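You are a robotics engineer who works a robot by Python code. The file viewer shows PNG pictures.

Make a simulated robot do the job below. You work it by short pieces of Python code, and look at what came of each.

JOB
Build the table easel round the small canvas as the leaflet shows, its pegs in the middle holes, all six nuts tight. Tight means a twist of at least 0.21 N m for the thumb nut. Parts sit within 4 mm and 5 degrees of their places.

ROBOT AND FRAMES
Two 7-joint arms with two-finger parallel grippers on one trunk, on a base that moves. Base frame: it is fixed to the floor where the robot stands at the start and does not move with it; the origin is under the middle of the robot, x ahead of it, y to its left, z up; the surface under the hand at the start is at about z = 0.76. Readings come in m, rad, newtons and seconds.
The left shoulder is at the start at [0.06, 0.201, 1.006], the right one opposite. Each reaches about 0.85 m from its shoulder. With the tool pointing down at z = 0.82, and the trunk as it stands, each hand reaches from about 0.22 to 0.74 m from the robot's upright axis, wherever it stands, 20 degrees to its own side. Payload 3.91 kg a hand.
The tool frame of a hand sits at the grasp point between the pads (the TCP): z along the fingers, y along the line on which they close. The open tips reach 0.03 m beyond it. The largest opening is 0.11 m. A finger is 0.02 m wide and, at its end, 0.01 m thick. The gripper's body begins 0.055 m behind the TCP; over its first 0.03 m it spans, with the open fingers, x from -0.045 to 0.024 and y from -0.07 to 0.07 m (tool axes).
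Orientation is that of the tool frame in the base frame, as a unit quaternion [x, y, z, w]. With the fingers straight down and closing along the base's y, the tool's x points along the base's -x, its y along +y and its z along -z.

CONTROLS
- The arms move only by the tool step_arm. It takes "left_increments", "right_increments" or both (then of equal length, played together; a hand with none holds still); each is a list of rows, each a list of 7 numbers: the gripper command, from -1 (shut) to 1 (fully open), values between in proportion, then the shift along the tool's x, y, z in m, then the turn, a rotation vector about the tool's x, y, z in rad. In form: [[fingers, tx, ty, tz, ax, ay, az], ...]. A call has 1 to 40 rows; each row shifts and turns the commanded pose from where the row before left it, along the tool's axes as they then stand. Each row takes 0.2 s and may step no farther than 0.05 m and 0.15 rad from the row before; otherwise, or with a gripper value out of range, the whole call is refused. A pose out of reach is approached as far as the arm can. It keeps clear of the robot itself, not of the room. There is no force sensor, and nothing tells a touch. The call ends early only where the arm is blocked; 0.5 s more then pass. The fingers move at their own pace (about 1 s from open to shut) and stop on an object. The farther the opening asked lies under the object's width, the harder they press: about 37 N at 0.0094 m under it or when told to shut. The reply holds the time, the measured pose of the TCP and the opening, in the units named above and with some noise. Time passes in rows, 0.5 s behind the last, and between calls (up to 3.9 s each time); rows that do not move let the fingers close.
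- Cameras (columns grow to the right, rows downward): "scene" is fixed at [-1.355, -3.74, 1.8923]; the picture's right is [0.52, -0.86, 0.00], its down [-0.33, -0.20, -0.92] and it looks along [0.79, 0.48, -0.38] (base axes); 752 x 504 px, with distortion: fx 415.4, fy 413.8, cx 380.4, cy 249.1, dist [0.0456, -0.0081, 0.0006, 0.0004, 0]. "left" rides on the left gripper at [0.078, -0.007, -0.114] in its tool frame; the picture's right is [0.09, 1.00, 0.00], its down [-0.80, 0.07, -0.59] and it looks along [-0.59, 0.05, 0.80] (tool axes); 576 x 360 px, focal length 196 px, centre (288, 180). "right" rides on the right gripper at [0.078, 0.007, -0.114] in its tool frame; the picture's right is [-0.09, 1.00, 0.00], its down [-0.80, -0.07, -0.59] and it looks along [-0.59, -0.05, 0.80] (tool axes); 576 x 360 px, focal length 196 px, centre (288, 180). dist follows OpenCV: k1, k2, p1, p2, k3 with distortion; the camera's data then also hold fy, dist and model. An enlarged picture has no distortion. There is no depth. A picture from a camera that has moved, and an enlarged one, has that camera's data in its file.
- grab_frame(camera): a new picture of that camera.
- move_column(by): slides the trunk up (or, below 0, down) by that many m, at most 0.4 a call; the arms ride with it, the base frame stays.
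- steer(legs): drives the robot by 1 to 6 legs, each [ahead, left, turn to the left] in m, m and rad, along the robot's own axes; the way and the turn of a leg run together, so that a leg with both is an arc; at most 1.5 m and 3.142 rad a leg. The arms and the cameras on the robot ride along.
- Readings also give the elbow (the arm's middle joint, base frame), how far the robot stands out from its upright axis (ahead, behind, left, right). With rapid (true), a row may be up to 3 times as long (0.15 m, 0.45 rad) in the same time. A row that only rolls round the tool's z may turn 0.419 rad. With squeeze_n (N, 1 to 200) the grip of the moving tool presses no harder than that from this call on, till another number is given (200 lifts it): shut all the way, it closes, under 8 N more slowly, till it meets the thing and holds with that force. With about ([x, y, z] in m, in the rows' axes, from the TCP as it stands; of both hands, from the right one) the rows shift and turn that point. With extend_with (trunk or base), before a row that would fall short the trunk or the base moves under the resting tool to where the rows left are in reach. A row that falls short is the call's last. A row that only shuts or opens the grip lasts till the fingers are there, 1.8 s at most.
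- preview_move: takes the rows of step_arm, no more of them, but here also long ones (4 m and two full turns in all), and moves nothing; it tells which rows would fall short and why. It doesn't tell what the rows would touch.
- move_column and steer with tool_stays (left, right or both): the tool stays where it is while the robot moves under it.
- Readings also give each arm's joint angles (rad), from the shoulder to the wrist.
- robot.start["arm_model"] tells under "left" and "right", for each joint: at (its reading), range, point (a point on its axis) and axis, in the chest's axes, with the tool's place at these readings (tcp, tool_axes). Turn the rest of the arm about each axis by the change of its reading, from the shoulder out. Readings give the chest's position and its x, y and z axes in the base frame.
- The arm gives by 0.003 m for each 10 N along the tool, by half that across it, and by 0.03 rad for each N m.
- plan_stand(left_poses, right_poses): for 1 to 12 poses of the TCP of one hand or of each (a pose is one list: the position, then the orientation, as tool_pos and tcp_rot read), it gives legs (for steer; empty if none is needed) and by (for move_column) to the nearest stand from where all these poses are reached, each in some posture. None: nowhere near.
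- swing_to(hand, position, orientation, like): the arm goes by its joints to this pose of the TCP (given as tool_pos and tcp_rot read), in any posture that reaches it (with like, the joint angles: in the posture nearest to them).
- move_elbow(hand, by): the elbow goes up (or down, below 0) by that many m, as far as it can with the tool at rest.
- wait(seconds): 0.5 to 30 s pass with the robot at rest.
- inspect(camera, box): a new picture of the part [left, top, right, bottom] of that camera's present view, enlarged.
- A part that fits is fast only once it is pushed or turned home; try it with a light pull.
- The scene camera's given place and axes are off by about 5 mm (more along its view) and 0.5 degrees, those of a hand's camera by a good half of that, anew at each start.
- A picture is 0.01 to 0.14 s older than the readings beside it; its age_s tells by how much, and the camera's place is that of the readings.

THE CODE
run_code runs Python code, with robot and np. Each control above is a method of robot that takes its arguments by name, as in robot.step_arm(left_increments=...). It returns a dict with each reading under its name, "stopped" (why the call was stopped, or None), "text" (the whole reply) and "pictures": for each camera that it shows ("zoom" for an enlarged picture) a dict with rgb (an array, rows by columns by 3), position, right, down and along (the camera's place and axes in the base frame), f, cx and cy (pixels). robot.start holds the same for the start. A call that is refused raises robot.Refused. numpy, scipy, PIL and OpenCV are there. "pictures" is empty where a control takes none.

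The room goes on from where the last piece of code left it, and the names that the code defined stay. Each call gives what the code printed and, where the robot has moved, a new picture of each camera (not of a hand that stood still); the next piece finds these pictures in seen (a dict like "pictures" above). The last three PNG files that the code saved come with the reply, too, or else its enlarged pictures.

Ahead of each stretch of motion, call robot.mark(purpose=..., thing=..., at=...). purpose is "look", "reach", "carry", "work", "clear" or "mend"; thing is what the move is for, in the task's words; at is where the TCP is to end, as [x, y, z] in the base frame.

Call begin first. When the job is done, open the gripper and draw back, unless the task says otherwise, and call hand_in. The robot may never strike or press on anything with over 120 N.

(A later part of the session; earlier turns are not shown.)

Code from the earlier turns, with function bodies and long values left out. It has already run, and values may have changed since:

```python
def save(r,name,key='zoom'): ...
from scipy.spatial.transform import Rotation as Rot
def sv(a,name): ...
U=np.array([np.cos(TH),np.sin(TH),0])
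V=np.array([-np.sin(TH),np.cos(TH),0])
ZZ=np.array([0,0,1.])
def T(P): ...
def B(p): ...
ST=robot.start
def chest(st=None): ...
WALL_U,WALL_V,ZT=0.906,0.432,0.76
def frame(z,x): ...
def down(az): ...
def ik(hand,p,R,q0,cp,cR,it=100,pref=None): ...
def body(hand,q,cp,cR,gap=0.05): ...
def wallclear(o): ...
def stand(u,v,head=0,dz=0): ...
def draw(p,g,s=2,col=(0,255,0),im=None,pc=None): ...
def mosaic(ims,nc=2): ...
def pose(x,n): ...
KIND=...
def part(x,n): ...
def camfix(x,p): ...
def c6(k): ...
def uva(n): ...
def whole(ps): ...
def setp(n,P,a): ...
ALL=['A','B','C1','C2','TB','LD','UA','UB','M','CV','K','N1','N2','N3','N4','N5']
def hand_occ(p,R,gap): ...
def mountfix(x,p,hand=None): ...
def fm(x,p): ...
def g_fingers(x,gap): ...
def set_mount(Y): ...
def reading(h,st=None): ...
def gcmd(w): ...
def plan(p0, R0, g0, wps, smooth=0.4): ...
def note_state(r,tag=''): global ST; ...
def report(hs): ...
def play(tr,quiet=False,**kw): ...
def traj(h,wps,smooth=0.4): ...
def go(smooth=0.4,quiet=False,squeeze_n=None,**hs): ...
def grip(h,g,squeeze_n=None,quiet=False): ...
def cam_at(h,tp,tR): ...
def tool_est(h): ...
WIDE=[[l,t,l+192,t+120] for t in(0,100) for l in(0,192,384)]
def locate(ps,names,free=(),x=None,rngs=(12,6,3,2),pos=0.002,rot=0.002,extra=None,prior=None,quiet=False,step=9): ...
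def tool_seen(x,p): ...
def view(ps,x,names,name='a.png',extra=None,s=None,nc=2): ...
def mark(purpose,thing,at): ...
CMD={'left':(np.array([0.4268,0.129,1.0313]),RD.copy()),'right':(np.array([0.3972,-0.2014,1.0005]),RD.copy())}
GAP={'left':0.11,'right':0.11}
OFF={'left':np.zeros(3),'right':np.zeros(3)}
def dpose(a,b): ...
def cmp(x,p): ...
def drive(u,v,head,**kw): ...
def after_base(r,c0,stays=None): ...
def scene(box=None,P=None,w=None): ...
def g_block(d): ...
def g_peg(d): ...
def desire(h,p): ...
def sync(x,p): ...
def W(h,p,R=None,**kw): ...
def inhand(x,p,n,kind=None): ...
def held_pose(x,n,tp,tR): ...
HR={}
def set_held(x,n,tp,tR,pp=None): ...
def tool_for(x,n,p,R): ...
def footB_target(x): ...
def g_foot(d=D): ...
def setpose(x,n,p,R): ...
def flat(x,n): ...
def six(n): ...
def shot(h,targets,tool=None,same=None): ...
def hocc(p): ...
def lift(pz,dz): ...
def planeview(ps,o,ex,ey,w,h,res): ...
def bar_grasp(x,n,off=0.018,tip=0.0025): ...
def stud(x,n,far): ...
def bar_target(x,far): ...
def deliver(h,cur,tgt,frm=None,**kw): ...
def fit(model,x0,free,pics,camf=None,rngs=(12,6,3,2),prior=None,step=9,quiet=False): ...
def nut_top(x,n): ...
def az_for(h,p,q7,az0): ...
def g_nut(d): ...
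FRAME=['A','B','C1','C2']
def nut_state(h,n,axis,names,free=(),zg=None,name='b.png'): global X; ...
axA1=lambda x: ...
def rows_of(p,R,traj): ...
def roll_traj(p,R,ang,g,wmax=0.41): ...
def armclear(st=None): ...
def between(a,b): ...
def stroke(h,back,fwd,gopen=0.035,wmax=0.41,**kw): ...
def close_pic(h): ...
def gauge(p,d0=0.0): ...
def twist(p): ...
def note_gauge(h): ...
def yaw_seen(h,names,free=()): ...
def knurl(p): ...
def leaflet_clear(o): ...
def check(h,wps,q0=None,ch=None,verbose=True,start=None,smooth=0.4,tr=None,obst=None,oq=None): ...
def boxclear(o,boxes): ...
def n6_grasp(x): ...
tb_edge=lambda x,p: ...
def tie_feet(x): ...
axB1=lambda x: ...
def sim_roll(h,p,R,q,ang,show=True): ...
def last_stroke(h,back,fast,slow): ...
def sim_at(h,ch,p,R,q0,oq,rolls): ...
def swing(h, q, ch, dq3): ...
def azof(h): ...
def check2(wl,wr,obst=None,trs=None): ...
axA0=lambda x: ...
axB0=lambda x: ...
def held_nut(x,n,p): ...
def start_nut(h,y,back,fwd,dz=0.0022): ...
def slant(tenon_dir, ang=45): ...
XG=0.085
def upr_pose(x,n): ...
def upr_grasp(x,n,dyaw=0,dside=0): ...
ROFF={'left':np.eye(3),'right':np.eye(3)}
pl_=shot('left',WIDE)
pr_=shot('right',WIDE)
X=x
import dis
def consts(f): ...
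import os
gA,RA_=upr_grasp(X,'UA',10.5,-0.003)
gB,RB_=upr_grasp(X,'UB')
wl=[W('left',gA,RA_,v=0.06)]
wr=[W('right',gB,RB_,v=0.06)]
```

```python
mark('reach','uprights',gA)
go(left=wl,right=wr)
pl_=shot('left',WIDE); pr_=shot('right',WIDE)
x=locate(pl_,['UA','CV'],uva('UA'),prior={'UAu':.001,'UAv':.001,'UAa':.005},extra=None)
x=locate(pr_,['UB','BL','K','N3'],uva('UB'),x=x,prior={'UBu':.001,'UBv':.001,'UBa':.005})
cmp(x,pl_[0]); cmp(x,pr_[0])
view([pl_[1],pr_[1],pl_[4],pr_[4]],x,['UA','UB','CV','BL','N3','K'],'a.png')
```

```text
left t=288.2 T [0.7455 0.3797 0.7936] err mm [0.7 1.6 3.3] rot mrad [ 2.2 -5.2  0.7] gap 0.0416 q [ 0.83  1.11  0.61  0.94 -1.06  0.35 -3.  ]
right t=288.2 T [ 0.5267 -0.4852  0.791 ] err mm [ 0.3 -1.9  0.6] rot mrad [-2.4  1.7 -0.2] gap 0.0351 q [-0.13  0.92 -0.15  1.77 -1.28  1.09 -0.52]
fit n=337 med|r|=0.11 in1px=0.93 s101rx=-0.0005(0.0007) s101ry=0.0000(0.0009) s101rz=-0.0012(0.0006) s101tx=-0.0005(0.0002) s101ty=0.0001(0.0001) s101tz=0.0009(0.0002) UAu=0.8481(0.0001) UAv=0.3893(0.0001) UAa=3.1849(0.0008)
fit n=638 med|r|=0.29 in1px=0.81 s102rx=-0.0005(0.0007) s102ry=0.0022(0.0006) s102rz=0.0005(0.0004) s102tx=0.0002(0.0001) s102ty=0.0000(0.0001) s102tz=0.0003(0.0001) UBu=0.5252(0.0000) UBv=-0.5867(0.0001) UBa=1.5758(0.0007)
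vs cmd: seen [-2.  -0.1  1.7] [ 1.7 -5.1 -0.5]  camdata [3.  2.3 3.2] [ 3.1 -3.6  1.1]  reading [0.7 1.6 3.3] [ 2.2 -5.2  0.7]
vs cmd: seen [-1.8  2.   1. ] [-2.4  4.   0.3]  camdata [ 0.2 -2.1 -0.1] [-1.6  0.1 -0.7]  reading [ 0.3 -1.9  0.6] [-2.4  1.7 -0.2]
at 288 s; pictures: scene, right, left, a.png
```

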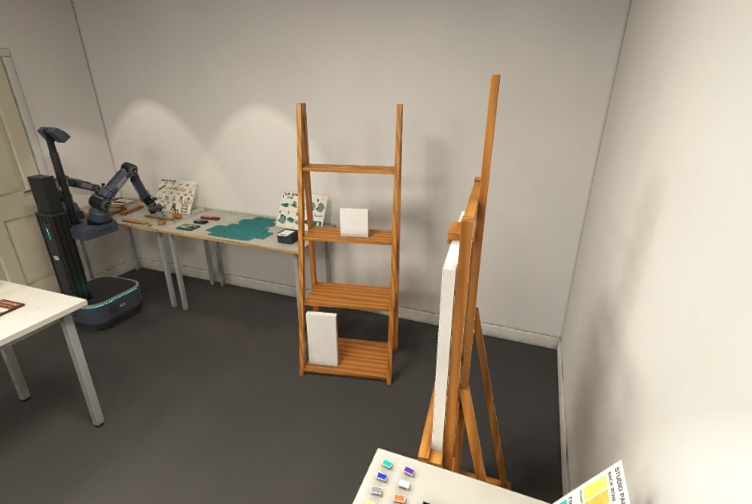

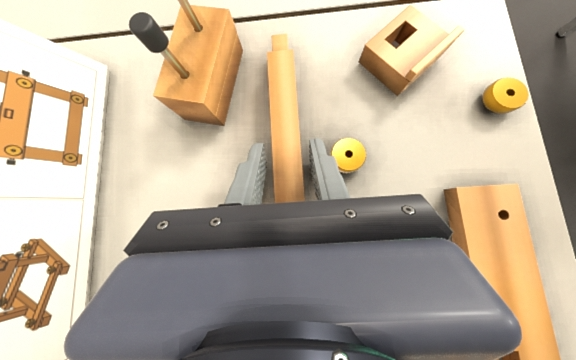

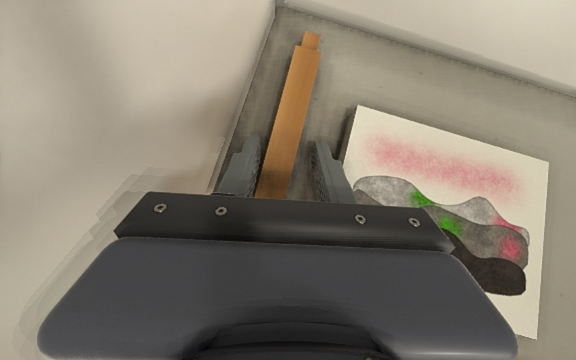

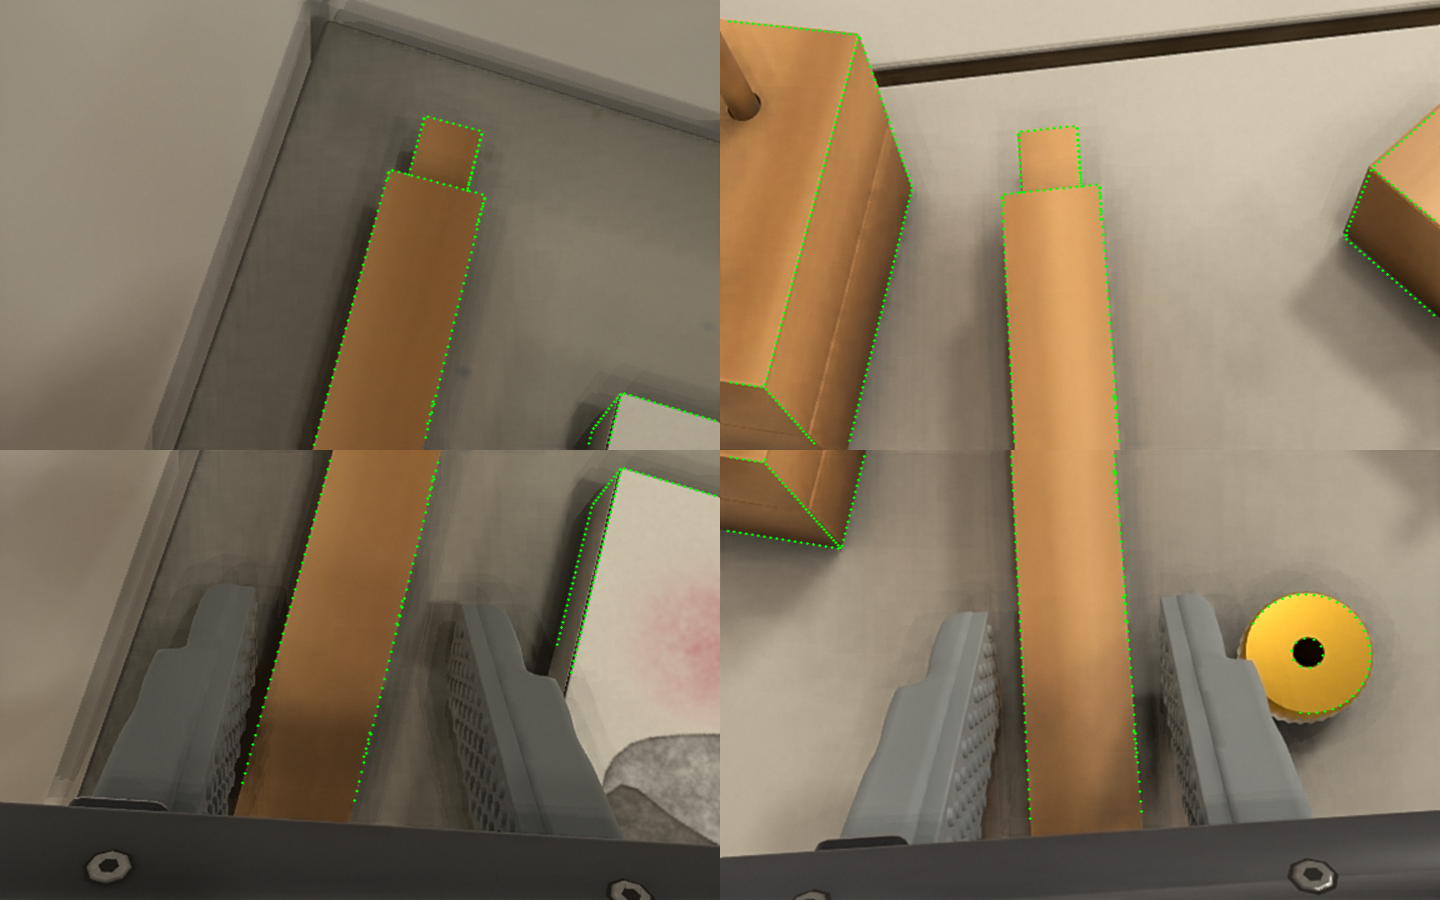

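```python
X=x; sync(x,pl_[0]); sync(x,pr_[0])
play({h:[(CMD[h][0],CMD[h][1],0.0)] for h in('left','right')})
pl_=shot('left',WIDE); pr_=shot('right',WIDE)
x=dict(X); x['UAa']+=np.radians(10.5); x['UAv']+=0.085*np.sin(np.radians(10.5))-0.003; x['UAu']-=0.002
view([pl_[1],pr_[1],pl_[4],pr_[4]],x,['UA','UB','CV','BL','N3','K'],'a.png')
```

```text
left t=289.4 T [0.7459 0.3797 0.7935] err mm [1.1 1.6 3.2] rot mrad [ 0.3 -0.8 -0.1] gap 0.0215 q [ 0.83  1.12  0.61  0.94 -1.05  0.36 -3.01]
right t=289.4 T [ 0.527  -0.4858  0.7907] err mm [ 0.6 -2.5  0.3] rot mrad [-2.9  2.3  1.2] gap 0.0217 q [-0.12  0.92 -0.15  1.77 -1.28  1.09 -0.52]
at 289 s; pictures: scene, right, left, a.png
```

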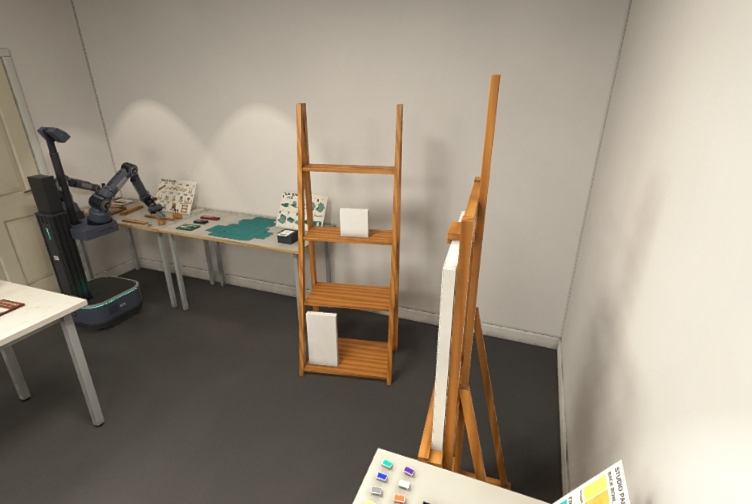

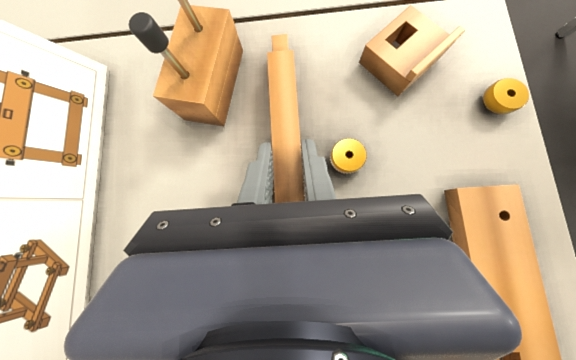

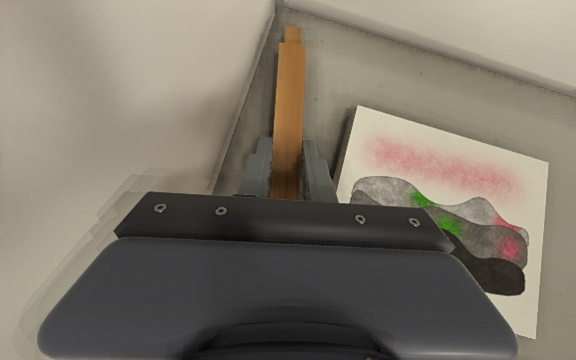

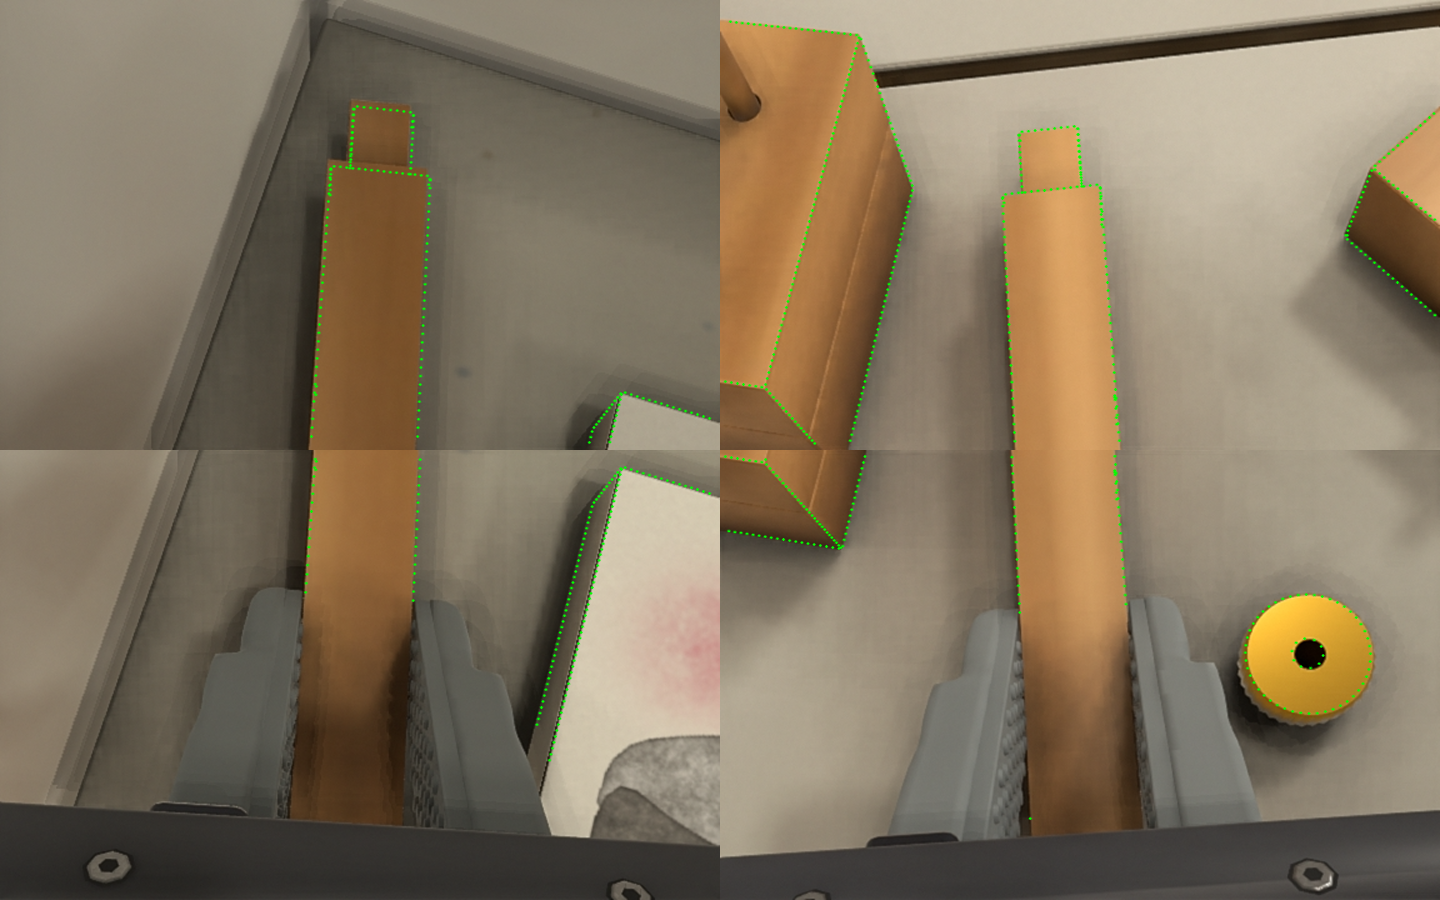

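```python
x=locate(pl_,['UA','CV'],uva('UA'),x=x,prior={'UAu':.003,'UAv':.003,'UAa':.02})
x=locate(pr_,['UB','BL','K','N3'],uva('UB'),x=x,prior={'UBu':.002,'UBv':.002,'UBa':.01})
X=x; sync(x,pl_[0]); sync(x,pr_[0])
print(HR['B'],HR['N6'])
HR['UA']=HR['UB']=None
def hold(x,n,tool,pz):
    tp,tR=tool; p,R=pz; HR[n]=tR.T@R
    x.update(zip(c6(n+'h'),[0,0,0]+list(tR.T@(p-tp))))
hold(X,'UA',tool_seen(x,pl_[0]),upr_pose(x,'UA')); hold(X,'UB',tool_seen(x,pr_[0]),upr_pose(x,'UB'))
for n in('UA','UB'): print(n,HR[n].round(3),[round(X[k],4) for k in c6(n+'h')])
hp,hR=held_pose(X,'UA',*tool_seen(x,pl_[0])); print(dpose((hp,hR),upr_pose(x,'UA')))
def mort(x,n):
    p,R=pose(x,n); f=R[:,0]*np.sign(R[:,0]@U); e=np.cross(ZZ,f)
    return p+ZZ*x['fH'],f,e
def upr_target(x,n):
    p,f,e=mort(x,n[1]); hR=HR[n]
    for s in(1,-1):
        R=np.stack([ZZ,s*e,np.cross(ZZ,s*e)],1)
        if (R@hR.T)[:,2]@f>0: return p,R
def seg_clear(a,b,o):
    P=np.linspace(a,b,16); return min((float((np.linalg.norm(P[:,None]-Q[None],axis=2)).min()-r),k) for k,(Q,r) in o.items())
for h,n in(('left','UA'),('right','UB')):
    tp,tR=tool_for(X,n,*upr_target(X,n)); print(T(tp),T(tR.T).round(2))
    for q7 in(0.,):
        q0=np.array(ST[h+'_joint angles']); q0[6]+=np.pi*(1 if h=='left' else 0)
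        q,e=ik(h,tp,tR,q0,*chest()); print(q.round(2),e)
print(robot.start['arm_model']['left'])
```

```text
fit n=300 med|r|=0.11 in1px=0.89 s103rx=-0.0001(0.0007) s103ry=-0.0000(0.0009) s103rz=-0.0009(0.0006) s103tx=0.0004(0.0002) s103ty=0.0002(0.0001) s103tz=0.0001(0.0002) UAu=0.8481(0.0001) UAv=0.4029(0.0001) UAa=3.3737(0.0011)
fit n=592 med|r|=0.30 in1px=0.80 s104rx=-0.0005(0.0007) s104ry=0.0021(0.0006) s104rz=-0.0004(0.0004) s104tx=0.0006(0.0001) s104ty=-0.0004(0.0001) s104tz=-0.0003(0.0001) UBu=0.5253(0.0001) UBv=-0.5867(0.0001) UBa=1.5763(0.0010)
[[ 1.     -0.0002  0.    ]
 [-0.0002 -0.9703  0.2419]
 [-0.     -0.2419 -0.9703]] [[-0.8817  0.0462 -0.4695]
 [ 0.0523  0.9986 -0.    ]
 [ 0.4688 -0.0246 -0.8829]]
UA [[-0.709  0.007  0.705]
 [ 0.006  1.    -0.004]
 [-0.705  0.001 -0.709]] [0, 0, 0, np.float64(0.0614), np.float64(-0.0006), np.float64(0.091)]
UB [[-0.702 -0.002  0.712]
 [ 0.     1.     0.003]
 [-0.712  0.002 -0.702]] [0, 0, 0, np.float64(0.0593), np.float64(-0.0001), np.float64(0.0888)]
(array([0., 0., 0.]), array([-0.,  0., -0.]))
[0.4318 0.2146 0.8886] [[-0.7  -0.11 -0.71]
 [-0.16  0.99  0.01]
 [ 0.7   0.12 -0.71]]
[ 0.18  0.13 -0.52  2.42 -0.66 -0.36  0.08] 9.24177123753613e-06
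[0.4665 0.0194 0.8858] [[-0.7  -0.12 -0.7 ]
 [-0.17  0.99  0.  ]
 [ 0.69  0.12 -0.71]]
[-1.25  1.01 -0.28  1.75 -1.27  0.54  1.98] 3.554072873830297e-05
{'at': [-0.44907, 0.32847, -0.08255, 1.66435, -0.31119, 1.29189, 0.47595], 'range': [[-2.25147, 2.25147], [-1.46608, 2.05949], [-2.56563, 2.56563], [0.03491, 2.6529], [-2.86234, 2.86234], [-2.00713, 2.00713], [-3.00197, 3.00197]], 'point': [[0.0587, 0.1464, -0.1509], [0.0585, 0.2016, 0.0003], [0.0878, 0.2212, 0.0953], [0.1562, 0.2669, 0.3172], [0.2416, 0.2228, 0.29], [0.423, 0.1292, 0.2322], [0.4232, 0.1291, 0.1622]], 'axis': [[-0.0014, 0.3431, 0.9393], [0.4346, 0.8462, -0.3084], [-0.2892, -0.1932, -0.9376], [0.3628, 0.8842, -0.2941], [-0.855, 0.4414, 0.2724], [0.4589, 0.8885, 0.0005], [-0.0029, 0.0009, 1.0]], 'slides': [False, False, False, False, False, False, False], 'tcp': [0.4236, 0.129, 0.0272], 'tool_axes': [[-1.0, 0.0007, -0.0029], [0.0007, 1.0, -0.0009], [0.0029, -0.0009, -1.0]]}
at 289 s; pictures: none, as the robot has not moved
```

```python
def slerp(R0,R1,s): return R0@Rot.from_rotvec(Rot.from_matrix(R0.T@R1).as_rotvec()*s).as_matrix()
def rollz(R,a): return R@Rot.from_rotvec([0,0,a]).as_matrix()
def heldpts(x,n,tp,tR,loc): 
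    p,R=held_pose(x,n,tp,tR); return p+np.asarray(loc)@R.T
UPTS=np.c_[np.linspace(-0.02,0.315,18),np.zeros((18,2))]
def sim2(trs,held={},obst=None,q0=None,ch=None,verbose=False):
    # trs: hand->traj ; held: hand->(name,local pts,radius)
    ch=ch or chest(); trs=dict(trs)
    for h in('left','right'): trs.setdefault(h,[(*CMD[h],GAP[h])])
    n=max(map(len,trs.values())); trs={h:list(t)+[t[-1]]*(n-len(t)) for h,t in trs.items()}
    q={h:np.array((q0 or {}).get(h,ST[h+'_joint angles'])) for h in trs}; best={}; em=0; dq=0; Q=[]
    def upd(k,v,i):
        if k not in best or v[0]<best[k][0]: best[k]=(v[0],v[1],i)
    for i in range(n):
        b={}
        for h in trs:
            p,R,g=trs[h][i]; qn,e=ik(h,p,R,q[h],*ch); dq=max(dq,abs(qn-q[h]).max()); q[h]=qn; em=max(em,e); b[h]=body(h,q[h],*ch,max(g,0.02))
            if h in held:
                nm,loc,r=held[h]; P=heldpts(X,nm,p+OFF[h],ROFF[h]@R,loc)
                own={k:v for k,v in b[h].items() if k not in('fing','hous')}
                upd(h+' held-own',between({'held':(P,r)},own),i); b[h]['held']=(P,r); upd(h+' held z',(float(P[:,2].min()-r-ZT),''),i)
            upd(h+' wall',wallclear(b[h]),i); upd(h+' leaflet',leaflet_clear(b[h]),i)
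            upd(h+' z',min((float(P[:,2].min()-r-ZT),k) for k,(P,r) in b[h].items() if k not in('held','fing')),i)
            if obst: upd(h+' obst',boxclear(b[h],obst),i)
        upd('arms',between(b['left'],b['right']),i); Q.append({h:q[h].copy() for h in q})
        if verbose: print(i,{h:q[h].round(2) for h in q},[round(float(b[h]['held'][0][:,2].min()-ZT),3) for h in held])
    print('rows',n,'ik %.4f'%em,'max dq %.2f'%dq,'|','; '.join('%s %.3f %s@%d'%(k,*v) for k,v in best.items()))
    print('  q end',{h:q[h].round(2) for h in q})
    return Q
def preview(trs):
    for h,tr in trs.items():
        print(h,robot.preview_move(**{h+'_increments':rows_of(*CMD[h],tr[::int(np.ceil(len(tr)/39))]+[tr[-1]])})['text'])
HOV=0.0197+0.010
tA=tool_for(X,'UA',*lift(upr_target(X,'UA'),HOV)); tB=tool_for(X,'UB',*lift(upr_target(X,'UB'),HOV))
pL,RL=CMD['left']; pR,RR=CMD['right']
wA=W('left',*tA); wB=W('right',*tB); RL1=rollz(wA['R'],np.pi)
wl=[dict(p=pL+0.03*ZZ-0.004*V,v=0.1),
    dict(p=B([0.68,0.30,0.875]),R=rollz(slerp(RL,RL1,0.3),-0.35)),
    dict(p=B([0.55,0.245,0.945]),R=rollz(slerp(RL,RL1,0.7),-1.9)),
    dict(p=wA['p']+0.03*ZZ,R=wA['R']),dict(p=wA['p'],v=0.1)]
wr=[dict(p=pR+0.03*ZZ,v=0.1),
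    dict(p=B([0.51,-0.36,0.93]),R=slerp(RR,wB['R'],0.4),w=0.45),
    dict(p=B([0.48,-0.15,0.96]),R=slerp(RR,wB['R'],0.85),w=0.45),
    dict(p=wB['p']+0.03*ZZ,R=wB['R'],v=0.15),dict(p=wB['p'],v=0.1)]
trs={'left':traj('left',wl,0.6),'right':traj('right',wr,0.6)}
Q=sim2(trs,{'left':('UA',UPTS,0.015),'right':('UB',UPTS,0.015)},verbose=True); preview(trs)
```

```text
0 {'left': array([ 0.83,  1.12,  0.63,  0.94, -1.09,  0.37, -2.98]), 'right': array([-0.12,  0.92, -0.15,  1.77, -1.28,  1.09, -0.53])} [0.014, 0.014]
1 {'left': array([ 0.83,  1.09,  0.63,  0.96, -1.09,  0.38, -2.97]), 'right': array([-0.13,  0.89, -0.15,  1.78, -1.27,  1.11, -0.54])} [0.024, 0.024]
2 {'left': array([ 0.82,  1.03,  0.59,  1.03, -1.09,  0.36, -2.88]), 'right': array([-0.14,  0.85, -0.13,  1.78, -1.24,  1.12, -0.55])} [0.039, 0.035]
3 {'left': array([ 0.8 ,  0.93,  0.53,  1.16, -1.1 ,  0.32, -2.7 ]), 'right': array([-0.15,  0.8 , -0.11,  1.79, -1.2 ,  1.12, -0.55])} [0.057, 0.045]
4 {'left': array([ 0.75,  0.81,  0.42,  1.31, -1.12,  0.25, -2.46]), 'right': array([-0.15,  0.76, -0.09,  1.81, -1.15,  1.12, -0.52])} [0.074, 0.05]
5 {'left': array([ 0.68,  0.72,  0.31,  1.44, -1.12,  0.19, -2.25]), 'right': array([-0.16,  0.71, -0.06,  1.82, -1.1 ,  1.11, -0.49])} [0.087, 0.055]
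6 {'left': array([ 0.62,  0.65,  0.23,  1.52, -1.11,  0.15, -2.08]), 'right': array([-0.17,  0.66, -0.04,  1.83, -1.05,  1.1 , -0.45])} [0.095, 0.06]
7 {'left': array([ 0.58,  0.6 ,  0.17,  1.58, -1.07,  0.12, -1.95]), 'right': array([-0.18,  0.62, -0.02,  1.84, -1.  ,  1.09, -0.41])} [0.098, 0.065]
8 {'left': array([ 0.55,  0.56,  0.12,  1.63, -1.02,  0.09, -1.85]), 'right': array([-0.19,  0.58,  0.01,  1.85, -0.96,  1.08, -0.37])} [0.099, 0.07]
9 {'left': array([ 0.52,  0.52,  0.08,  1.68, -0.96,  0.07, -1.75]), 'right': array([-0.2 ,  0.54,  0.02,  1.86, -0.92,  1.07, -0.32])} [0.1, 0.075]
10 {'left': array([ 0.5 ,  0.48,  0.04,  1.72, -0.9 ,  0.06, -1.67]), 'right': array([-0.22,  0.5 ,  0.04,  1.87, -0.88,  1.05, -0.27])} [0.1, 0.08]
11 {'left': array([ 0.48,  0.44,  0.02,  1.77, -0.84,  0.04, -1.59]), 'right': array([-0.24,  0.47,  0.06,  1.88, -0.85,  1.03, -0.21])} [0.1, 0.083]
12 {'left': array([ 0.46,  0.4 , -0.01,  1.81, -0.78,  0.03, -1.51]), 'right': array([-0.26,  0.45,  0.07,  1.9 , -0.82,  1.  , -0.13])} [0.099, 0.083]
13 {'left': array([ 0.44,  0.36, -0.02,  1.86, -0.71,  0.03, -1.44]), 'right': array([-0.29,  0.43,  0.08,  1.92, -0.81,  0.96, -0.03])} [0.099, 0.08]
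14 {'left': array([ 0.43,  0.32, -0.04,  1.9 , -0.64,  0.02, -1.37]), 'right': array([-0.33,  0.42,  0.09,  1.94, -0.81,  0.92,  0.08])} [0.098, 0.078]
15 {'left': array([ 0.42,  0.28, -0.05,  1.94, -0.58,  0.02, -1.3 ]), 'right': array([-0.37,  0.42,  0.09,  1.96, -0.81,  0.87,  0.2 ])} [0.097, 0.076]
16 {'left': array([ 0.41,  0.24, -0.06,  1.98, -0.51,  0.02, -1.23]), 'right': array([-0.41,  0.42,  0.09,  1.98, -0.83,  0.83,  0.33])} [0.095, 0.074]
17 {'left': array([ 0.4 ,  0.21, -0.06,  2.02, -0.45,  0.01, -1.17]), 'right': array([-0.46,  0.42,  0.09,  1.99, -0.86,  0.78,  0.46])} [0.091, 0.073]
18 {'left': array([ 0.41,  0.17, -0.06,  2.06, -0.39,  0.01, -1.11]), 'right': array([-0.52,  0.42,  0.08,  2.01, -0.9 ,  0.74,  0.62])} [0.086, 0.073]
19 {'left': array([ 0.45,  0.14, -0.03,  2.1 , -0.32, -0.  , -1.04]), 'right': array([-0.58,  0.43,  0.06,  2.02, -0.95,  0.7 ,  0.78])} [0.08, 0.073]
20 {'left': array([ 0.52,  0.11,  0.04,  2.14, -0.27, -0.01, -0.98]), 'right': array([-0.66,  0.45,  0.04,  2.03, -1.02,  0.67,  0.96])} [0.075, 0.074]
21 {'left': array([ 0.67,  0.08,  0.17,  2.18, -0.23, -0.02, -0.89]), 'right': array([-0.73,  0.48,  0.02,  2.02, -1.09,  0.66,  1.13])} [0.071, 0.074]
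22 {'left': array([ 0.98,  0.05,  0.48,  2.22, -0.3 , -0.03, -0.7 ]), 'right': array([-0.81,  0.53, -0.  ,  2.  , -1.15,  0.65,  1.3 ])} [0.067, 0.073]
23 {'left': array([ 1.41,  0.02,  0.89,  2.26, -0.83, -0.04, -0.05]), 'right': array([-0.87,  0.59, -0.01,  1.97, -1.19,  0.66,  1.44])} [0.064, 0.07]
24 {'left': array([ 1.39, -0.04,  0.82,  2.3 , -1.22, -0.1 ,  0.47]), 'right': array([-0.94,  0.66, -0.02,  1.92, -1.23,  0.68,  1.56])} [0.062, 0.067]
25 {'left': array([ 1.38, -0.08,  0.77,  2.33, -1.28, -0.14,  0.65]), 'right': array([-0.99,  0.72, -0.03,  1.86, -1.25,  0.7 ,  1.67])} [0.06, 0.065]
26 {'left': array([ 1.4 , -0.08,  0.78,  2.36, -1.16, -0.17,  0.6 ]), 'right': array([-1.04,  0.79, -0.04,  1.8 , -1.27,  0.72,  1.76])} [0.052, 0.062]
27 {'left': array([ 1.46, -0.05,  0.83,  2.39, -0.94, -0.19,  0.4 ]), 'right': array([-1.08,  0.85, -0.05,  1.75, -1.29,  0.72,  1.83])} [0.043, 0.054]
28 {'left': array([ 1.51, -0.  ,  0.88,  2.39, -0.71, -0.19,  0.15]), 'right': array([-1.09,  0.89, -0.06,  1.74, -1.32,  0.72,  1.89])} [0.034, 0.043]
29 {'left': array([ 1.5 ,  0.02,  0.88,  2.4 , -0.61, -0.2 ,  0.04]), 'right': array([-1.1 ,  0.91, -0.07,  1.74, -1.34,  0.71,  1.92])} [0.031, 0.034]
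30 {'left': array([ 1.5 ,  0.02,  0.88,  2.4 , -0.61, -0.2 ,  0.04]), 'right': array([-1.1 ,  0.92, -0.07,  1.74, -1.35,  0.7 ,  1.94])} [0.031, 0.031]
rows 31 ik 0.0002 max dq 0.66 | left held-own 0.051 held-flange@12; left held z -0.001 @0; left wall 0.009 hous/left@0; left leaflet 0.369 held@12; left z 0.059 hous@0; right held-own 0.050 held-flange@28; right held z -0.001 @0; right wall 0.316 held/back@12; right leaflet 0.126 hous@0; right z 0.059 hous@0; arms 0.084 wrist-wrist@30
  q end {'left': array([ 1.5 ,  0.02,  0.88,  2.4 , -0.61, -0.2 ,  0.04]), 'right': array([-1.1 ,  0.92, -0.07,  1.74, -1.35,  0.7 ,  1.94])}
left every row is in reach
right every row is in reach
at 289 s; pictures: scene
```

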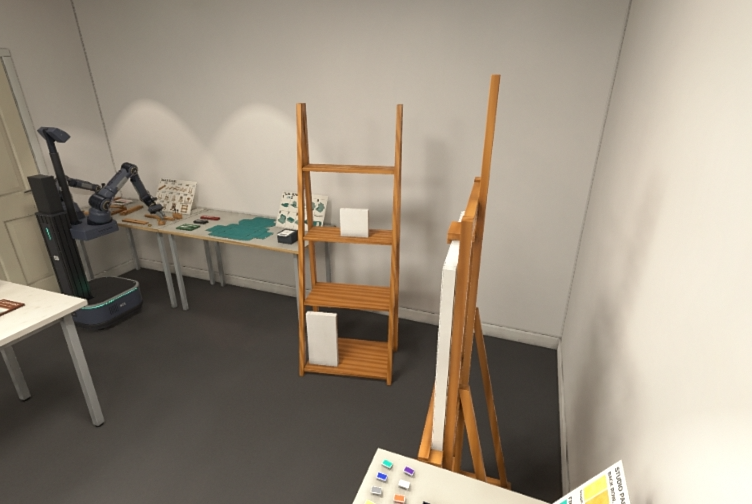

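```python
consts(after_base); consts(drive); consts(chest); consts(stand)
dis.dis(after_base)
DZ=0.13; ch=chest(); ch2=(ch[0]+DZ*ZZ,ch[1])
def upr_paths(pL,RL,pR,RR):
    RL1=rollz(wA['R'],np.pi)
    wl=[dict(p=B([0.68,0.31,0.94]),R=rollz(slerp(RL,RL1,0.3),-0.3)),
        dict(p=B([0.55,0.245,0.955]),R=rollz(slerp(RL,RL1,0.7),-1.9)),
        dict(p=wA['p']+0.035*ZZ,R=wA['R']),dict(p=wA['p'],v=0.1)]
    wr=[dict(p=B([0.51,-0.36,0.95]),R=slerp(RR,wB['R'],0.35),w=0.45),
        dict(p=B([0.48,-0.15,0.96]),R=slerp(RR,wB['R'],0.85),w=0.45),
        dict(p=wB['p']+0.035*ZZ,R=wB['R'],v=0.15),dict(p=wB['p'],v=0.1)]
    return {'left':plan(pL,RL,0,wl,0.6),'right':plan(pR,RR,0,wr,0.6)}
trs=upr_paths(pL+DZ*ZZ,RL,pR+DZ*ZZ,RR)
Q=sim2(trs,{'left':('UA',UPTS,0.015),'right':('UB',UPTS,0.015)},ch=ch2,verbose=True)
```

```text
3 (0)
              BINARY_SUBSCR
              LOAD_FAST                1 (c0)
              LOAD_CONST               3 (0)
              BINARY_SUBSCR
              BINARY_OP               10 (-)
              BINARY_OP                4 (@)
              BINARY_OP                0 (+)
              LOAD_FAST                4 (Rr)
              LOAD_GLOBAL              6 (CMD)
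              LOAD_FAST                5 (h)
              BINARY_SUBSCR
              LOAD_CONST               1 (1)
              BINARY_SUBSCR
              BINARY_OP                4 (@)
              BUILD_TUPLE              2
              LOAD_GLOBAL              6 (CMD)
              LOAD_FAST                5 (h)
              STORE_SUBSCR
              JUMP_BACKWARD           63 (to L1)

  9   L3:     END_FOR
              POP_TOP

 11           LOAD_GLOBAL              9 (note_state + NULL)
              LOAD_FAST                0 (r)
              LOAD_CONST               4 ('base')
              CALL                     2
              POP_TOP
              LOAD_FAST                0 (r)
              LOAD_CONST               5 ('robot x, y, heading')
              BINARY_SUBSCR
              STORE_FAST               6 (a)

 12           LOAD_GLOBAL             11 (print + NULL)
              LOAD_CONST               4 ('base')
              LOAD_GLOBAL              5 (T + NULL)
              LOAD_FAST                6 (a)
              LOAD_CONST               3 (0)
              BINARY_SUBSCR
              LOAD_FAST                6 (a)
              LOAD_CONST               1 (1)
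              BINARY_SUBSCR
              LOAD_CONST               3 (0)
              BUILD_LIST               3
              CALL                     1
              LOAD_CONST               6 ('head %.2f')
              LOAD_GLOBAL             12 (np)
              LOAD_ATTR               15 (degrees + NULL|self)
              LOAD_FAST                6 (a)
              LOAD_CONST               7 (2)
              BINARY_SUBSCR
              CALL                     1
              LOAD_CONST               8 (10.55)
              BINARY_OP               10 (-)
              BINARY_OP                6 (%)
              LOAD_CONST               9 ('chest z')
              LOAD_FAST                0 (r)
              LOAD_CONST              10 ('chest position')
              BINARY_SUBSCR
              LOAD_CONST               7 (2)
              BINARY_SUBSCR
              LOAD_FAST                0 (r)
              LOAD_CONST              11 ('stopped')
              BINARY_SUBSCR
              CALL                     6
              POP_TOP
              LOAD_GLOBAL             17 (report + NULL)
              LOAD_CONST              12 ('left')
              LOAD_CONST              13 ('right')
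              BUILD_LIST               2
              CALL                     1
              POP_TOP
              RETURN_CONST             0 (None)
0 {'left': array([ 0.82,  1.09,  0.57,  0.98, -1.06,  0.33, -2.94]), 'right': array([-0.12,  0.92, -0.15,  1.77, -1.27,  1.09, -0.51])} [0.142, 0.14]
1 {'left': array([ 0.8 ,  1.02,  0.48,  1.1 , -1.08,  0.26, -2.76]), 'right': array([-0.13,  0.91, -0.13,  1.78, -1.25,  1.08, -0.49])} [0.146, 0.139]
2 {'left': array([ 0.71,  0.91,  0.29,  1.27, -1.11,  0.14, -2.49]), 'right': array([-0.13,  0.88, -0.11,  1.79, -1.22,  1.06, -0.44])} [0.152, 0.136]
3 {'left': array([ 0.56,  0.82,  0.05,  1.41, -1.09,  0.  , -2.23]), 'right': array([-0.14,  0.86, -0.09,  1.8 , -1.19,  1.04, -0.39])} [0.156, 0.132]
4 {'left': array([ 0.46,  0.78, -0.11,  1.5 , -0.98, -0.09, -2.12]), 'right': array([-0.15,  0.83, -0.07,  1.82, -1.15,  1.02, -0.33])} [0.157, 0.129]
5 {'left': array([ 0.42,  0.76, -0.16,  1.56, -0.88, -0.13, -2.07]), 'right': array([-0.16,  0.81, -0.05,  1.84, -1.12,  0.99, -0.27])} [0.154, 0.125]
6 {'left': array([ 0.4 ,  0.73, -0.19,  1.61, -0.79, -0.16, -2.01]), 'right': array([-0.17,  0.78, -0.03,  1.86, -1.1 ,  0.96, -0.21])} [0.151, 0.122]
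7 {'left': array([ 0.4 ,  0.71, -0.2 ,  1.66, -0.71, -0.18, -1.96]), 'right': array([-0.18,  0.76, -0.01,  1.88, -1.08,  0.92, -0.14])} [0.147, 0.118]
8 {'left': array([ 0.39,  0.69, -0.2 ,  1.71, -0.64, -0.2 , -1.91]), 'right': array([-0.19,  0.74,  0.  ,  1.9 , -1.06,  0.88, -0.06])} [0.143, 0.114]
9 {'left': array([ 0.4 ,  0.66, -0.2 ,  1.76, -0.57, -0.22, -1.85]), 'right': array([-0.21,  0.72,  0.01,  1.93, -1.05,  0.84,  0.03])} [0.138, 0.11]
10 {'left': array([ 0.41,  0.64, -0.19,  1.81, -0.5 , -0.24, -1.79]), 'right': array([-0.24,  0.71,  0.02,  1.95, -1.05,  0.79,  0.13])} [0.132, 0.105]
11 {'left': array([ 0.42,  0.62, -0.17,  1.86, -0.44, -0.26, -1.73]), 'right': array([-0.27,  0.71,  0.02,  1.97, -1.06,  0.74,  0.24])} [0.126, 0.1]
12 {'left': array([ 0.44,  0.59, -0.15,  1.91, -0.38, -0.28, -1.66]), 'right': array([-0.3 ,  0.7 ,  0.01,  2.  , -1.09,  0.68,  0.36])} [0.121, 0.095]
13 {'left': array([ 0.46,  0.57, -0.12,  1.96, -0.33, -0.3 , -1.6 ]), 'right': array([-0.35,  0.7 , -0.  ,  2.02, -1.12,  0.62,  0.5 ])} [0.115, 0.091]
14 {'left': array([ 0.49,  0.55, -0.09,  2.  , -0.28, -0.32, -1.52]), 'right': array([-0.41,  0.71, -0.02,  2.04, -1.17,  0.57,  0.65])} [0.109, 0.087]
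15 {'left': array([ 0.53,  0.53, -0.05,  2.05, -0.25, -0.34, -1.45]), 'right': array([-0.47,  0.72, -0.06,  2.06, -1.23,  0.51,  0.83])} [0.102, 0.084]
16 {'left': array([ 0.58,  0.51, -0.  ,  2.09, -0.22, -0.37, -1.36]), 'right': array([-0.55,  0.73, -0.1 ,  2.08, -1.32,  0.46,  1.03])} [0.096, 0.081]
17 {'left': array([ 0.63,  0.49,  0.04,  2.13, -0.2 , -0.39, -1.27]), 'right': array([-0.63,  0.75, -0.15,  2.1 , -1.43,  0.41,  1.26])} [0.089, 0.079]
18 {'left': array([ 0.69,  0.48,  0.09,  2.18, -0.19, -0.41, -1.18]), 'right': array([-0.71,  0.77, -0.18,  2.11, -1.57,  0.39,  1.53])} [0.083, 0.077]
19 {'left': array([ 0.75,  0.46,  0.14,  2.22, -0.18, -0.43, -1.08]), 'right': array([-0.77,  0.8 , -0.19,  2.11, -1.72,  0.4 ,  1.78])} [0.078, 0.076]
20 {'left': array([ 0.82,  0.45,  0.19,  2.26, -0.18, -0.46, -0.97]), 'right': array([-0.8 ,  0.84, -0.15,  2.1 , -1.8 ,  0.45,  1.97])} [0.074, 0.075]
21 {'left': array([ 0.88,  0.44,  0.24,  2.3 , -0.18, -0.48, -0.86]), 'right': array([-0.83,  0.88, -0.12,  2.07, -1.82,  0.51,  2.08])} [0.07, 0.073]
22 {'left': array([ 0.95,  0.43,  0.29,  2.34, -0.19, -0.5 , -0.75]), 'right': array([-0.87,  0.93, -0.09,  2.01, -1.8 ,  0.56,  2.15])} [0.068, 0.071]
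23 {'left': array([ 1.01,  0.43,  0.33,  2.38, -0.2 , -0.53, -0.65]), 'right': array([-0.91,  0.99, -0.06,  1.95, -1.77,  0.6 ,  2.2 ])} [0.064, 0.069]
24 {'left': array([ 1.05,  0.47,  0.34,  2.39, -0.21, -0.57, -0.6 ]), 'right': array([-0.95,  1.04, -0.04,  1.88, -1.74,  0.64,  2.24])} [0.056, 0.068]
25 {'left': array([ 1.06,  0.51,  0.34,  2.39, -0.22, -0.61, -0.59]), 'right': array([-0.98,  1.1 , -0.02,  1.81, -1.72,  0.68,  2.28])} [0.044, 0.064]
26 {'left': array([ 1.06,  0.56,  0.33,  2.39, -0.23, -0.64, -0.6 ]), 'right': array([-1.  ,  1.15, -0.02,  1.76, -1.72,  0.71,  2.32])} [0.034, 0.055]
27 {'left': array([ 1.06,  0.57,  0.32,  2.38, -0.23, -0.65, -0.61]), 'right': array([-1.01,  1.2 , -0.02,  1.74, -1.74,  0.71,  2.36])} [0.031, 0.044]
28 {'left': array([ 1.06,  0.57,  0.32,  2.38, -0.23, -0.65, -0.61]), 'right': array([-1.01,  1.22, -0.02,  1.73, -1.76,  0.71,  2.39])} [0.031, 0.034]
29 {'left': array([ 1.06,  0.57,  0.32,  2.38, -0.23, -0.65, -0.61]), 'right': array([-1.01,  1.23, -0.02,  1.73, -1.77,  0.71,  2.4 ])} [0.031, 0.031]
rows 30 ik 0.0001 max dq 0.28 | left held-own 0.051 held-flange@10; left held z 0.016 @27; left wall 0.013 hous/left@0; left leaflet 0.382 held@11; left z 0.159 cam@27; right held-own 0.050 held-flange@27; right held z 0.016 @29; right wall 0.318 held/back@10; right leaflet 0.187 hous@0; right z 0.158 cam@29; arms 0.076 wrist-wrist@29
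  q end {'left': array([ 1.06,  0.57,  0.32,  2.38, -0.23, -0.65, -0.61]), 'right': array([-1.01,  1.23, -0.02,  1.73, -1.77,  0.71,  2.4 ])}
at 289 s; pictures: none, as the robot has not moved
```

```python
mark('carry','uprights',wA['p'])
c0=chest(); r=robot.move_column(by=DZ); after_base(r,c0)
print(ST['left_finger_gap'],ST['right_finger_gap'], chest()[0]-c0[0], [T(CMD[h][0]) for h in CMD])
pl_=shot('left',[WIDE[1],WIDE[4]]); pr_=shot('right',[WIDE[1],WIDE[4]])
ex=lambda x,p: inhand(x,p,'UA' if p['hand']=='left' else 'UB')
view([pl_[0],pr_[0],pl_[1],pr_[1]],X,[],'a.png',extra=ex)
```

```text
base [ 0.0634 -0.1676  0.    ] head 0.16 chest z 1.1346 None
left t=291.6 T [0.7456 0.3801 0.9213] err mm [0.2 1.9 1.4] rot mrad [ 0.4 -3.6  0.1] gap 0.0215 q [ 0.83  1.11  0.6   0.94 -1.04  0.35 -3.01]
right t=291.6 T [ 0.5257 -0.4843  0.9203] err mm [-1.3 -1.1  0.2] rot mrad [-3.6  1.4  2.9] gap 0.0217 q [-0.12  0.92 -0.14  1.78 -1.29  1.1  -0.51]
0.0215 0.0217 [0.0006 0.0002 0.1298] [array([0.7454, 0.3782, 0.9199]), array([ 0.527 , -0.4832,  0.9201])]
at 292 s; pictures: scene, right, left, a.png
```

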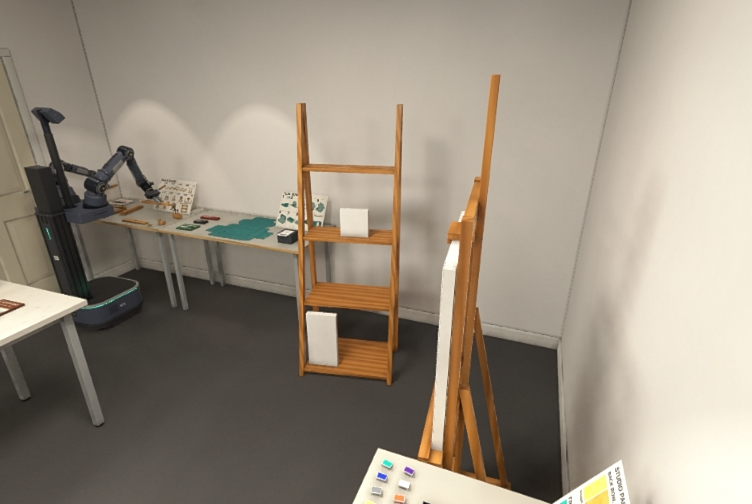

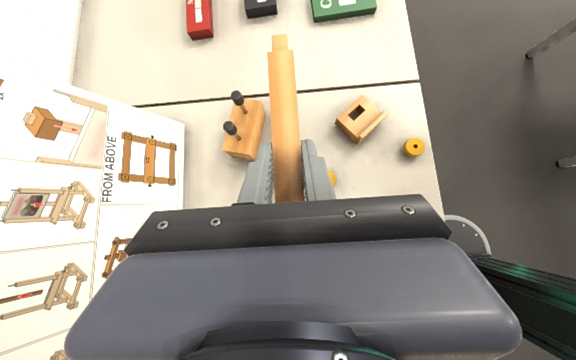

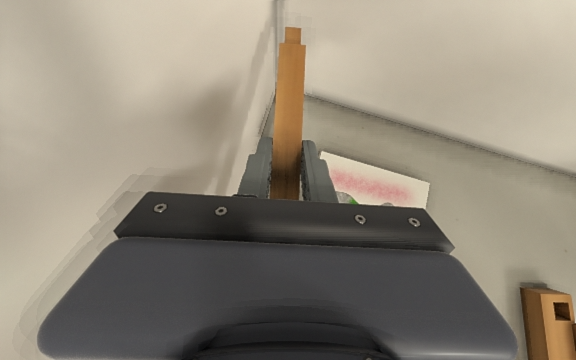

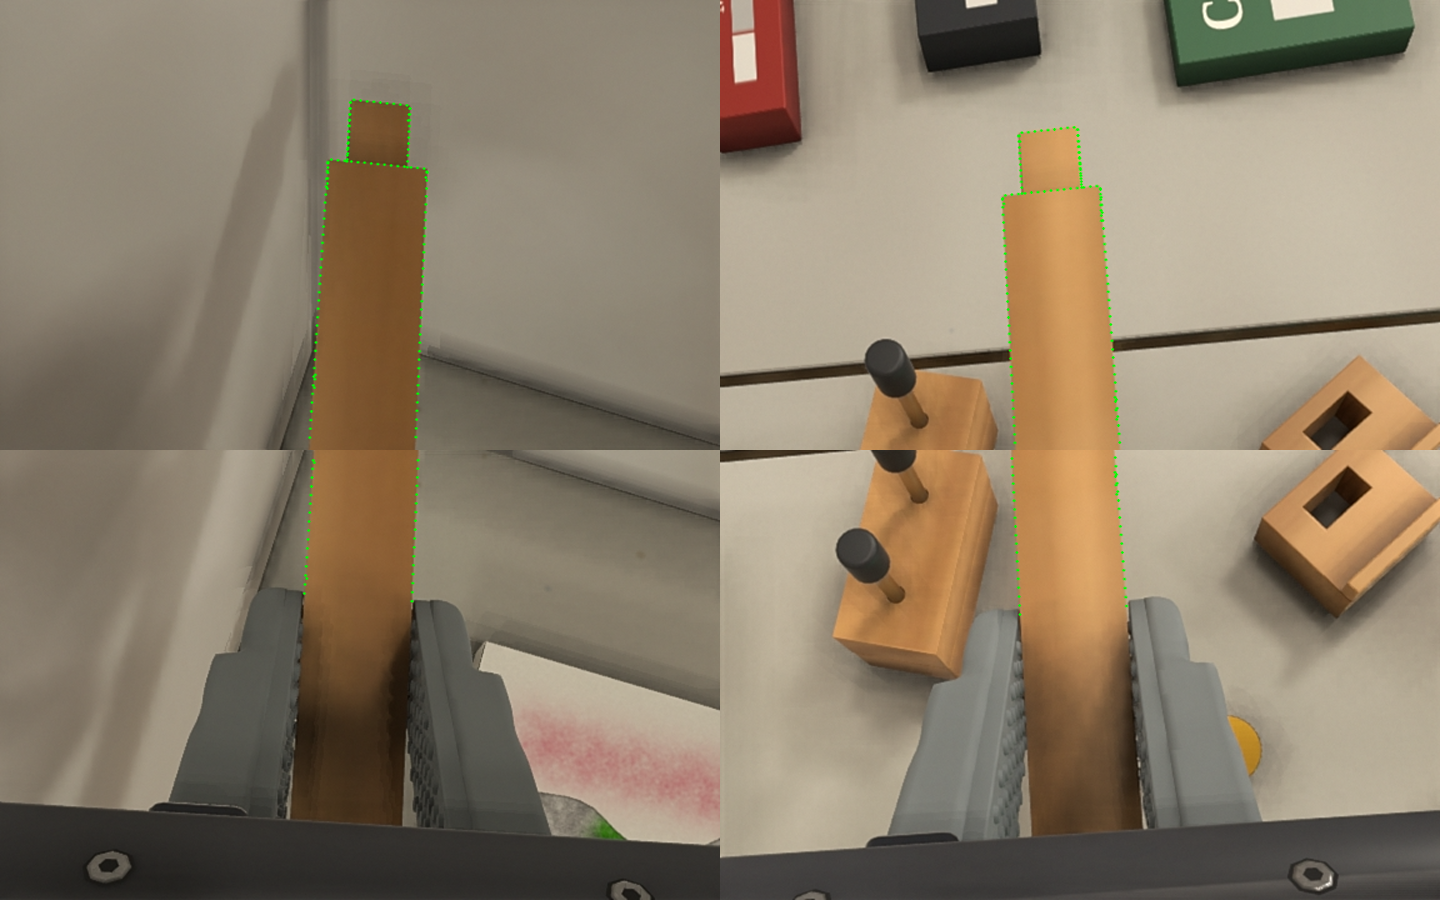

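```python
pegshots=shot('right',[[192,80,288,140],[192,110,288,170],[320,85,416,145],[380,120,444,160]])
trs=upr_paths(*CMD['left'],*CMD['right'])
play(trs)
pl_=shot('left',WIDE); pr_=shot('right',WIDE)
view([pl_[1],pr_[1],pl_[2],pr_[0]],X,FRAME+['N1','N2','N5','N6'],'a.png',extra=ex)
```

```text
left t=298.1 T [0.4341 0.2145 0.9182] err mm [ 0.7 -0.1  1.7] rot mrad [ 1.  -3.8  0.2] gap 0.0215 q [ 1.1   0.58  0.35  2.39 -0.22 -0.66 -0.64]
right t=298.1 T [0.4664 0.016  0.9158] err mm [-1.7 -2.   1. ] rot mrad [-2.5  1.1  7.1] gap 0.0217 q [-0.98  1.23  0.01  1.74 -1.8   0.74  2.4 ]
at 298 s; pictures: scene, right, left, a.png
```

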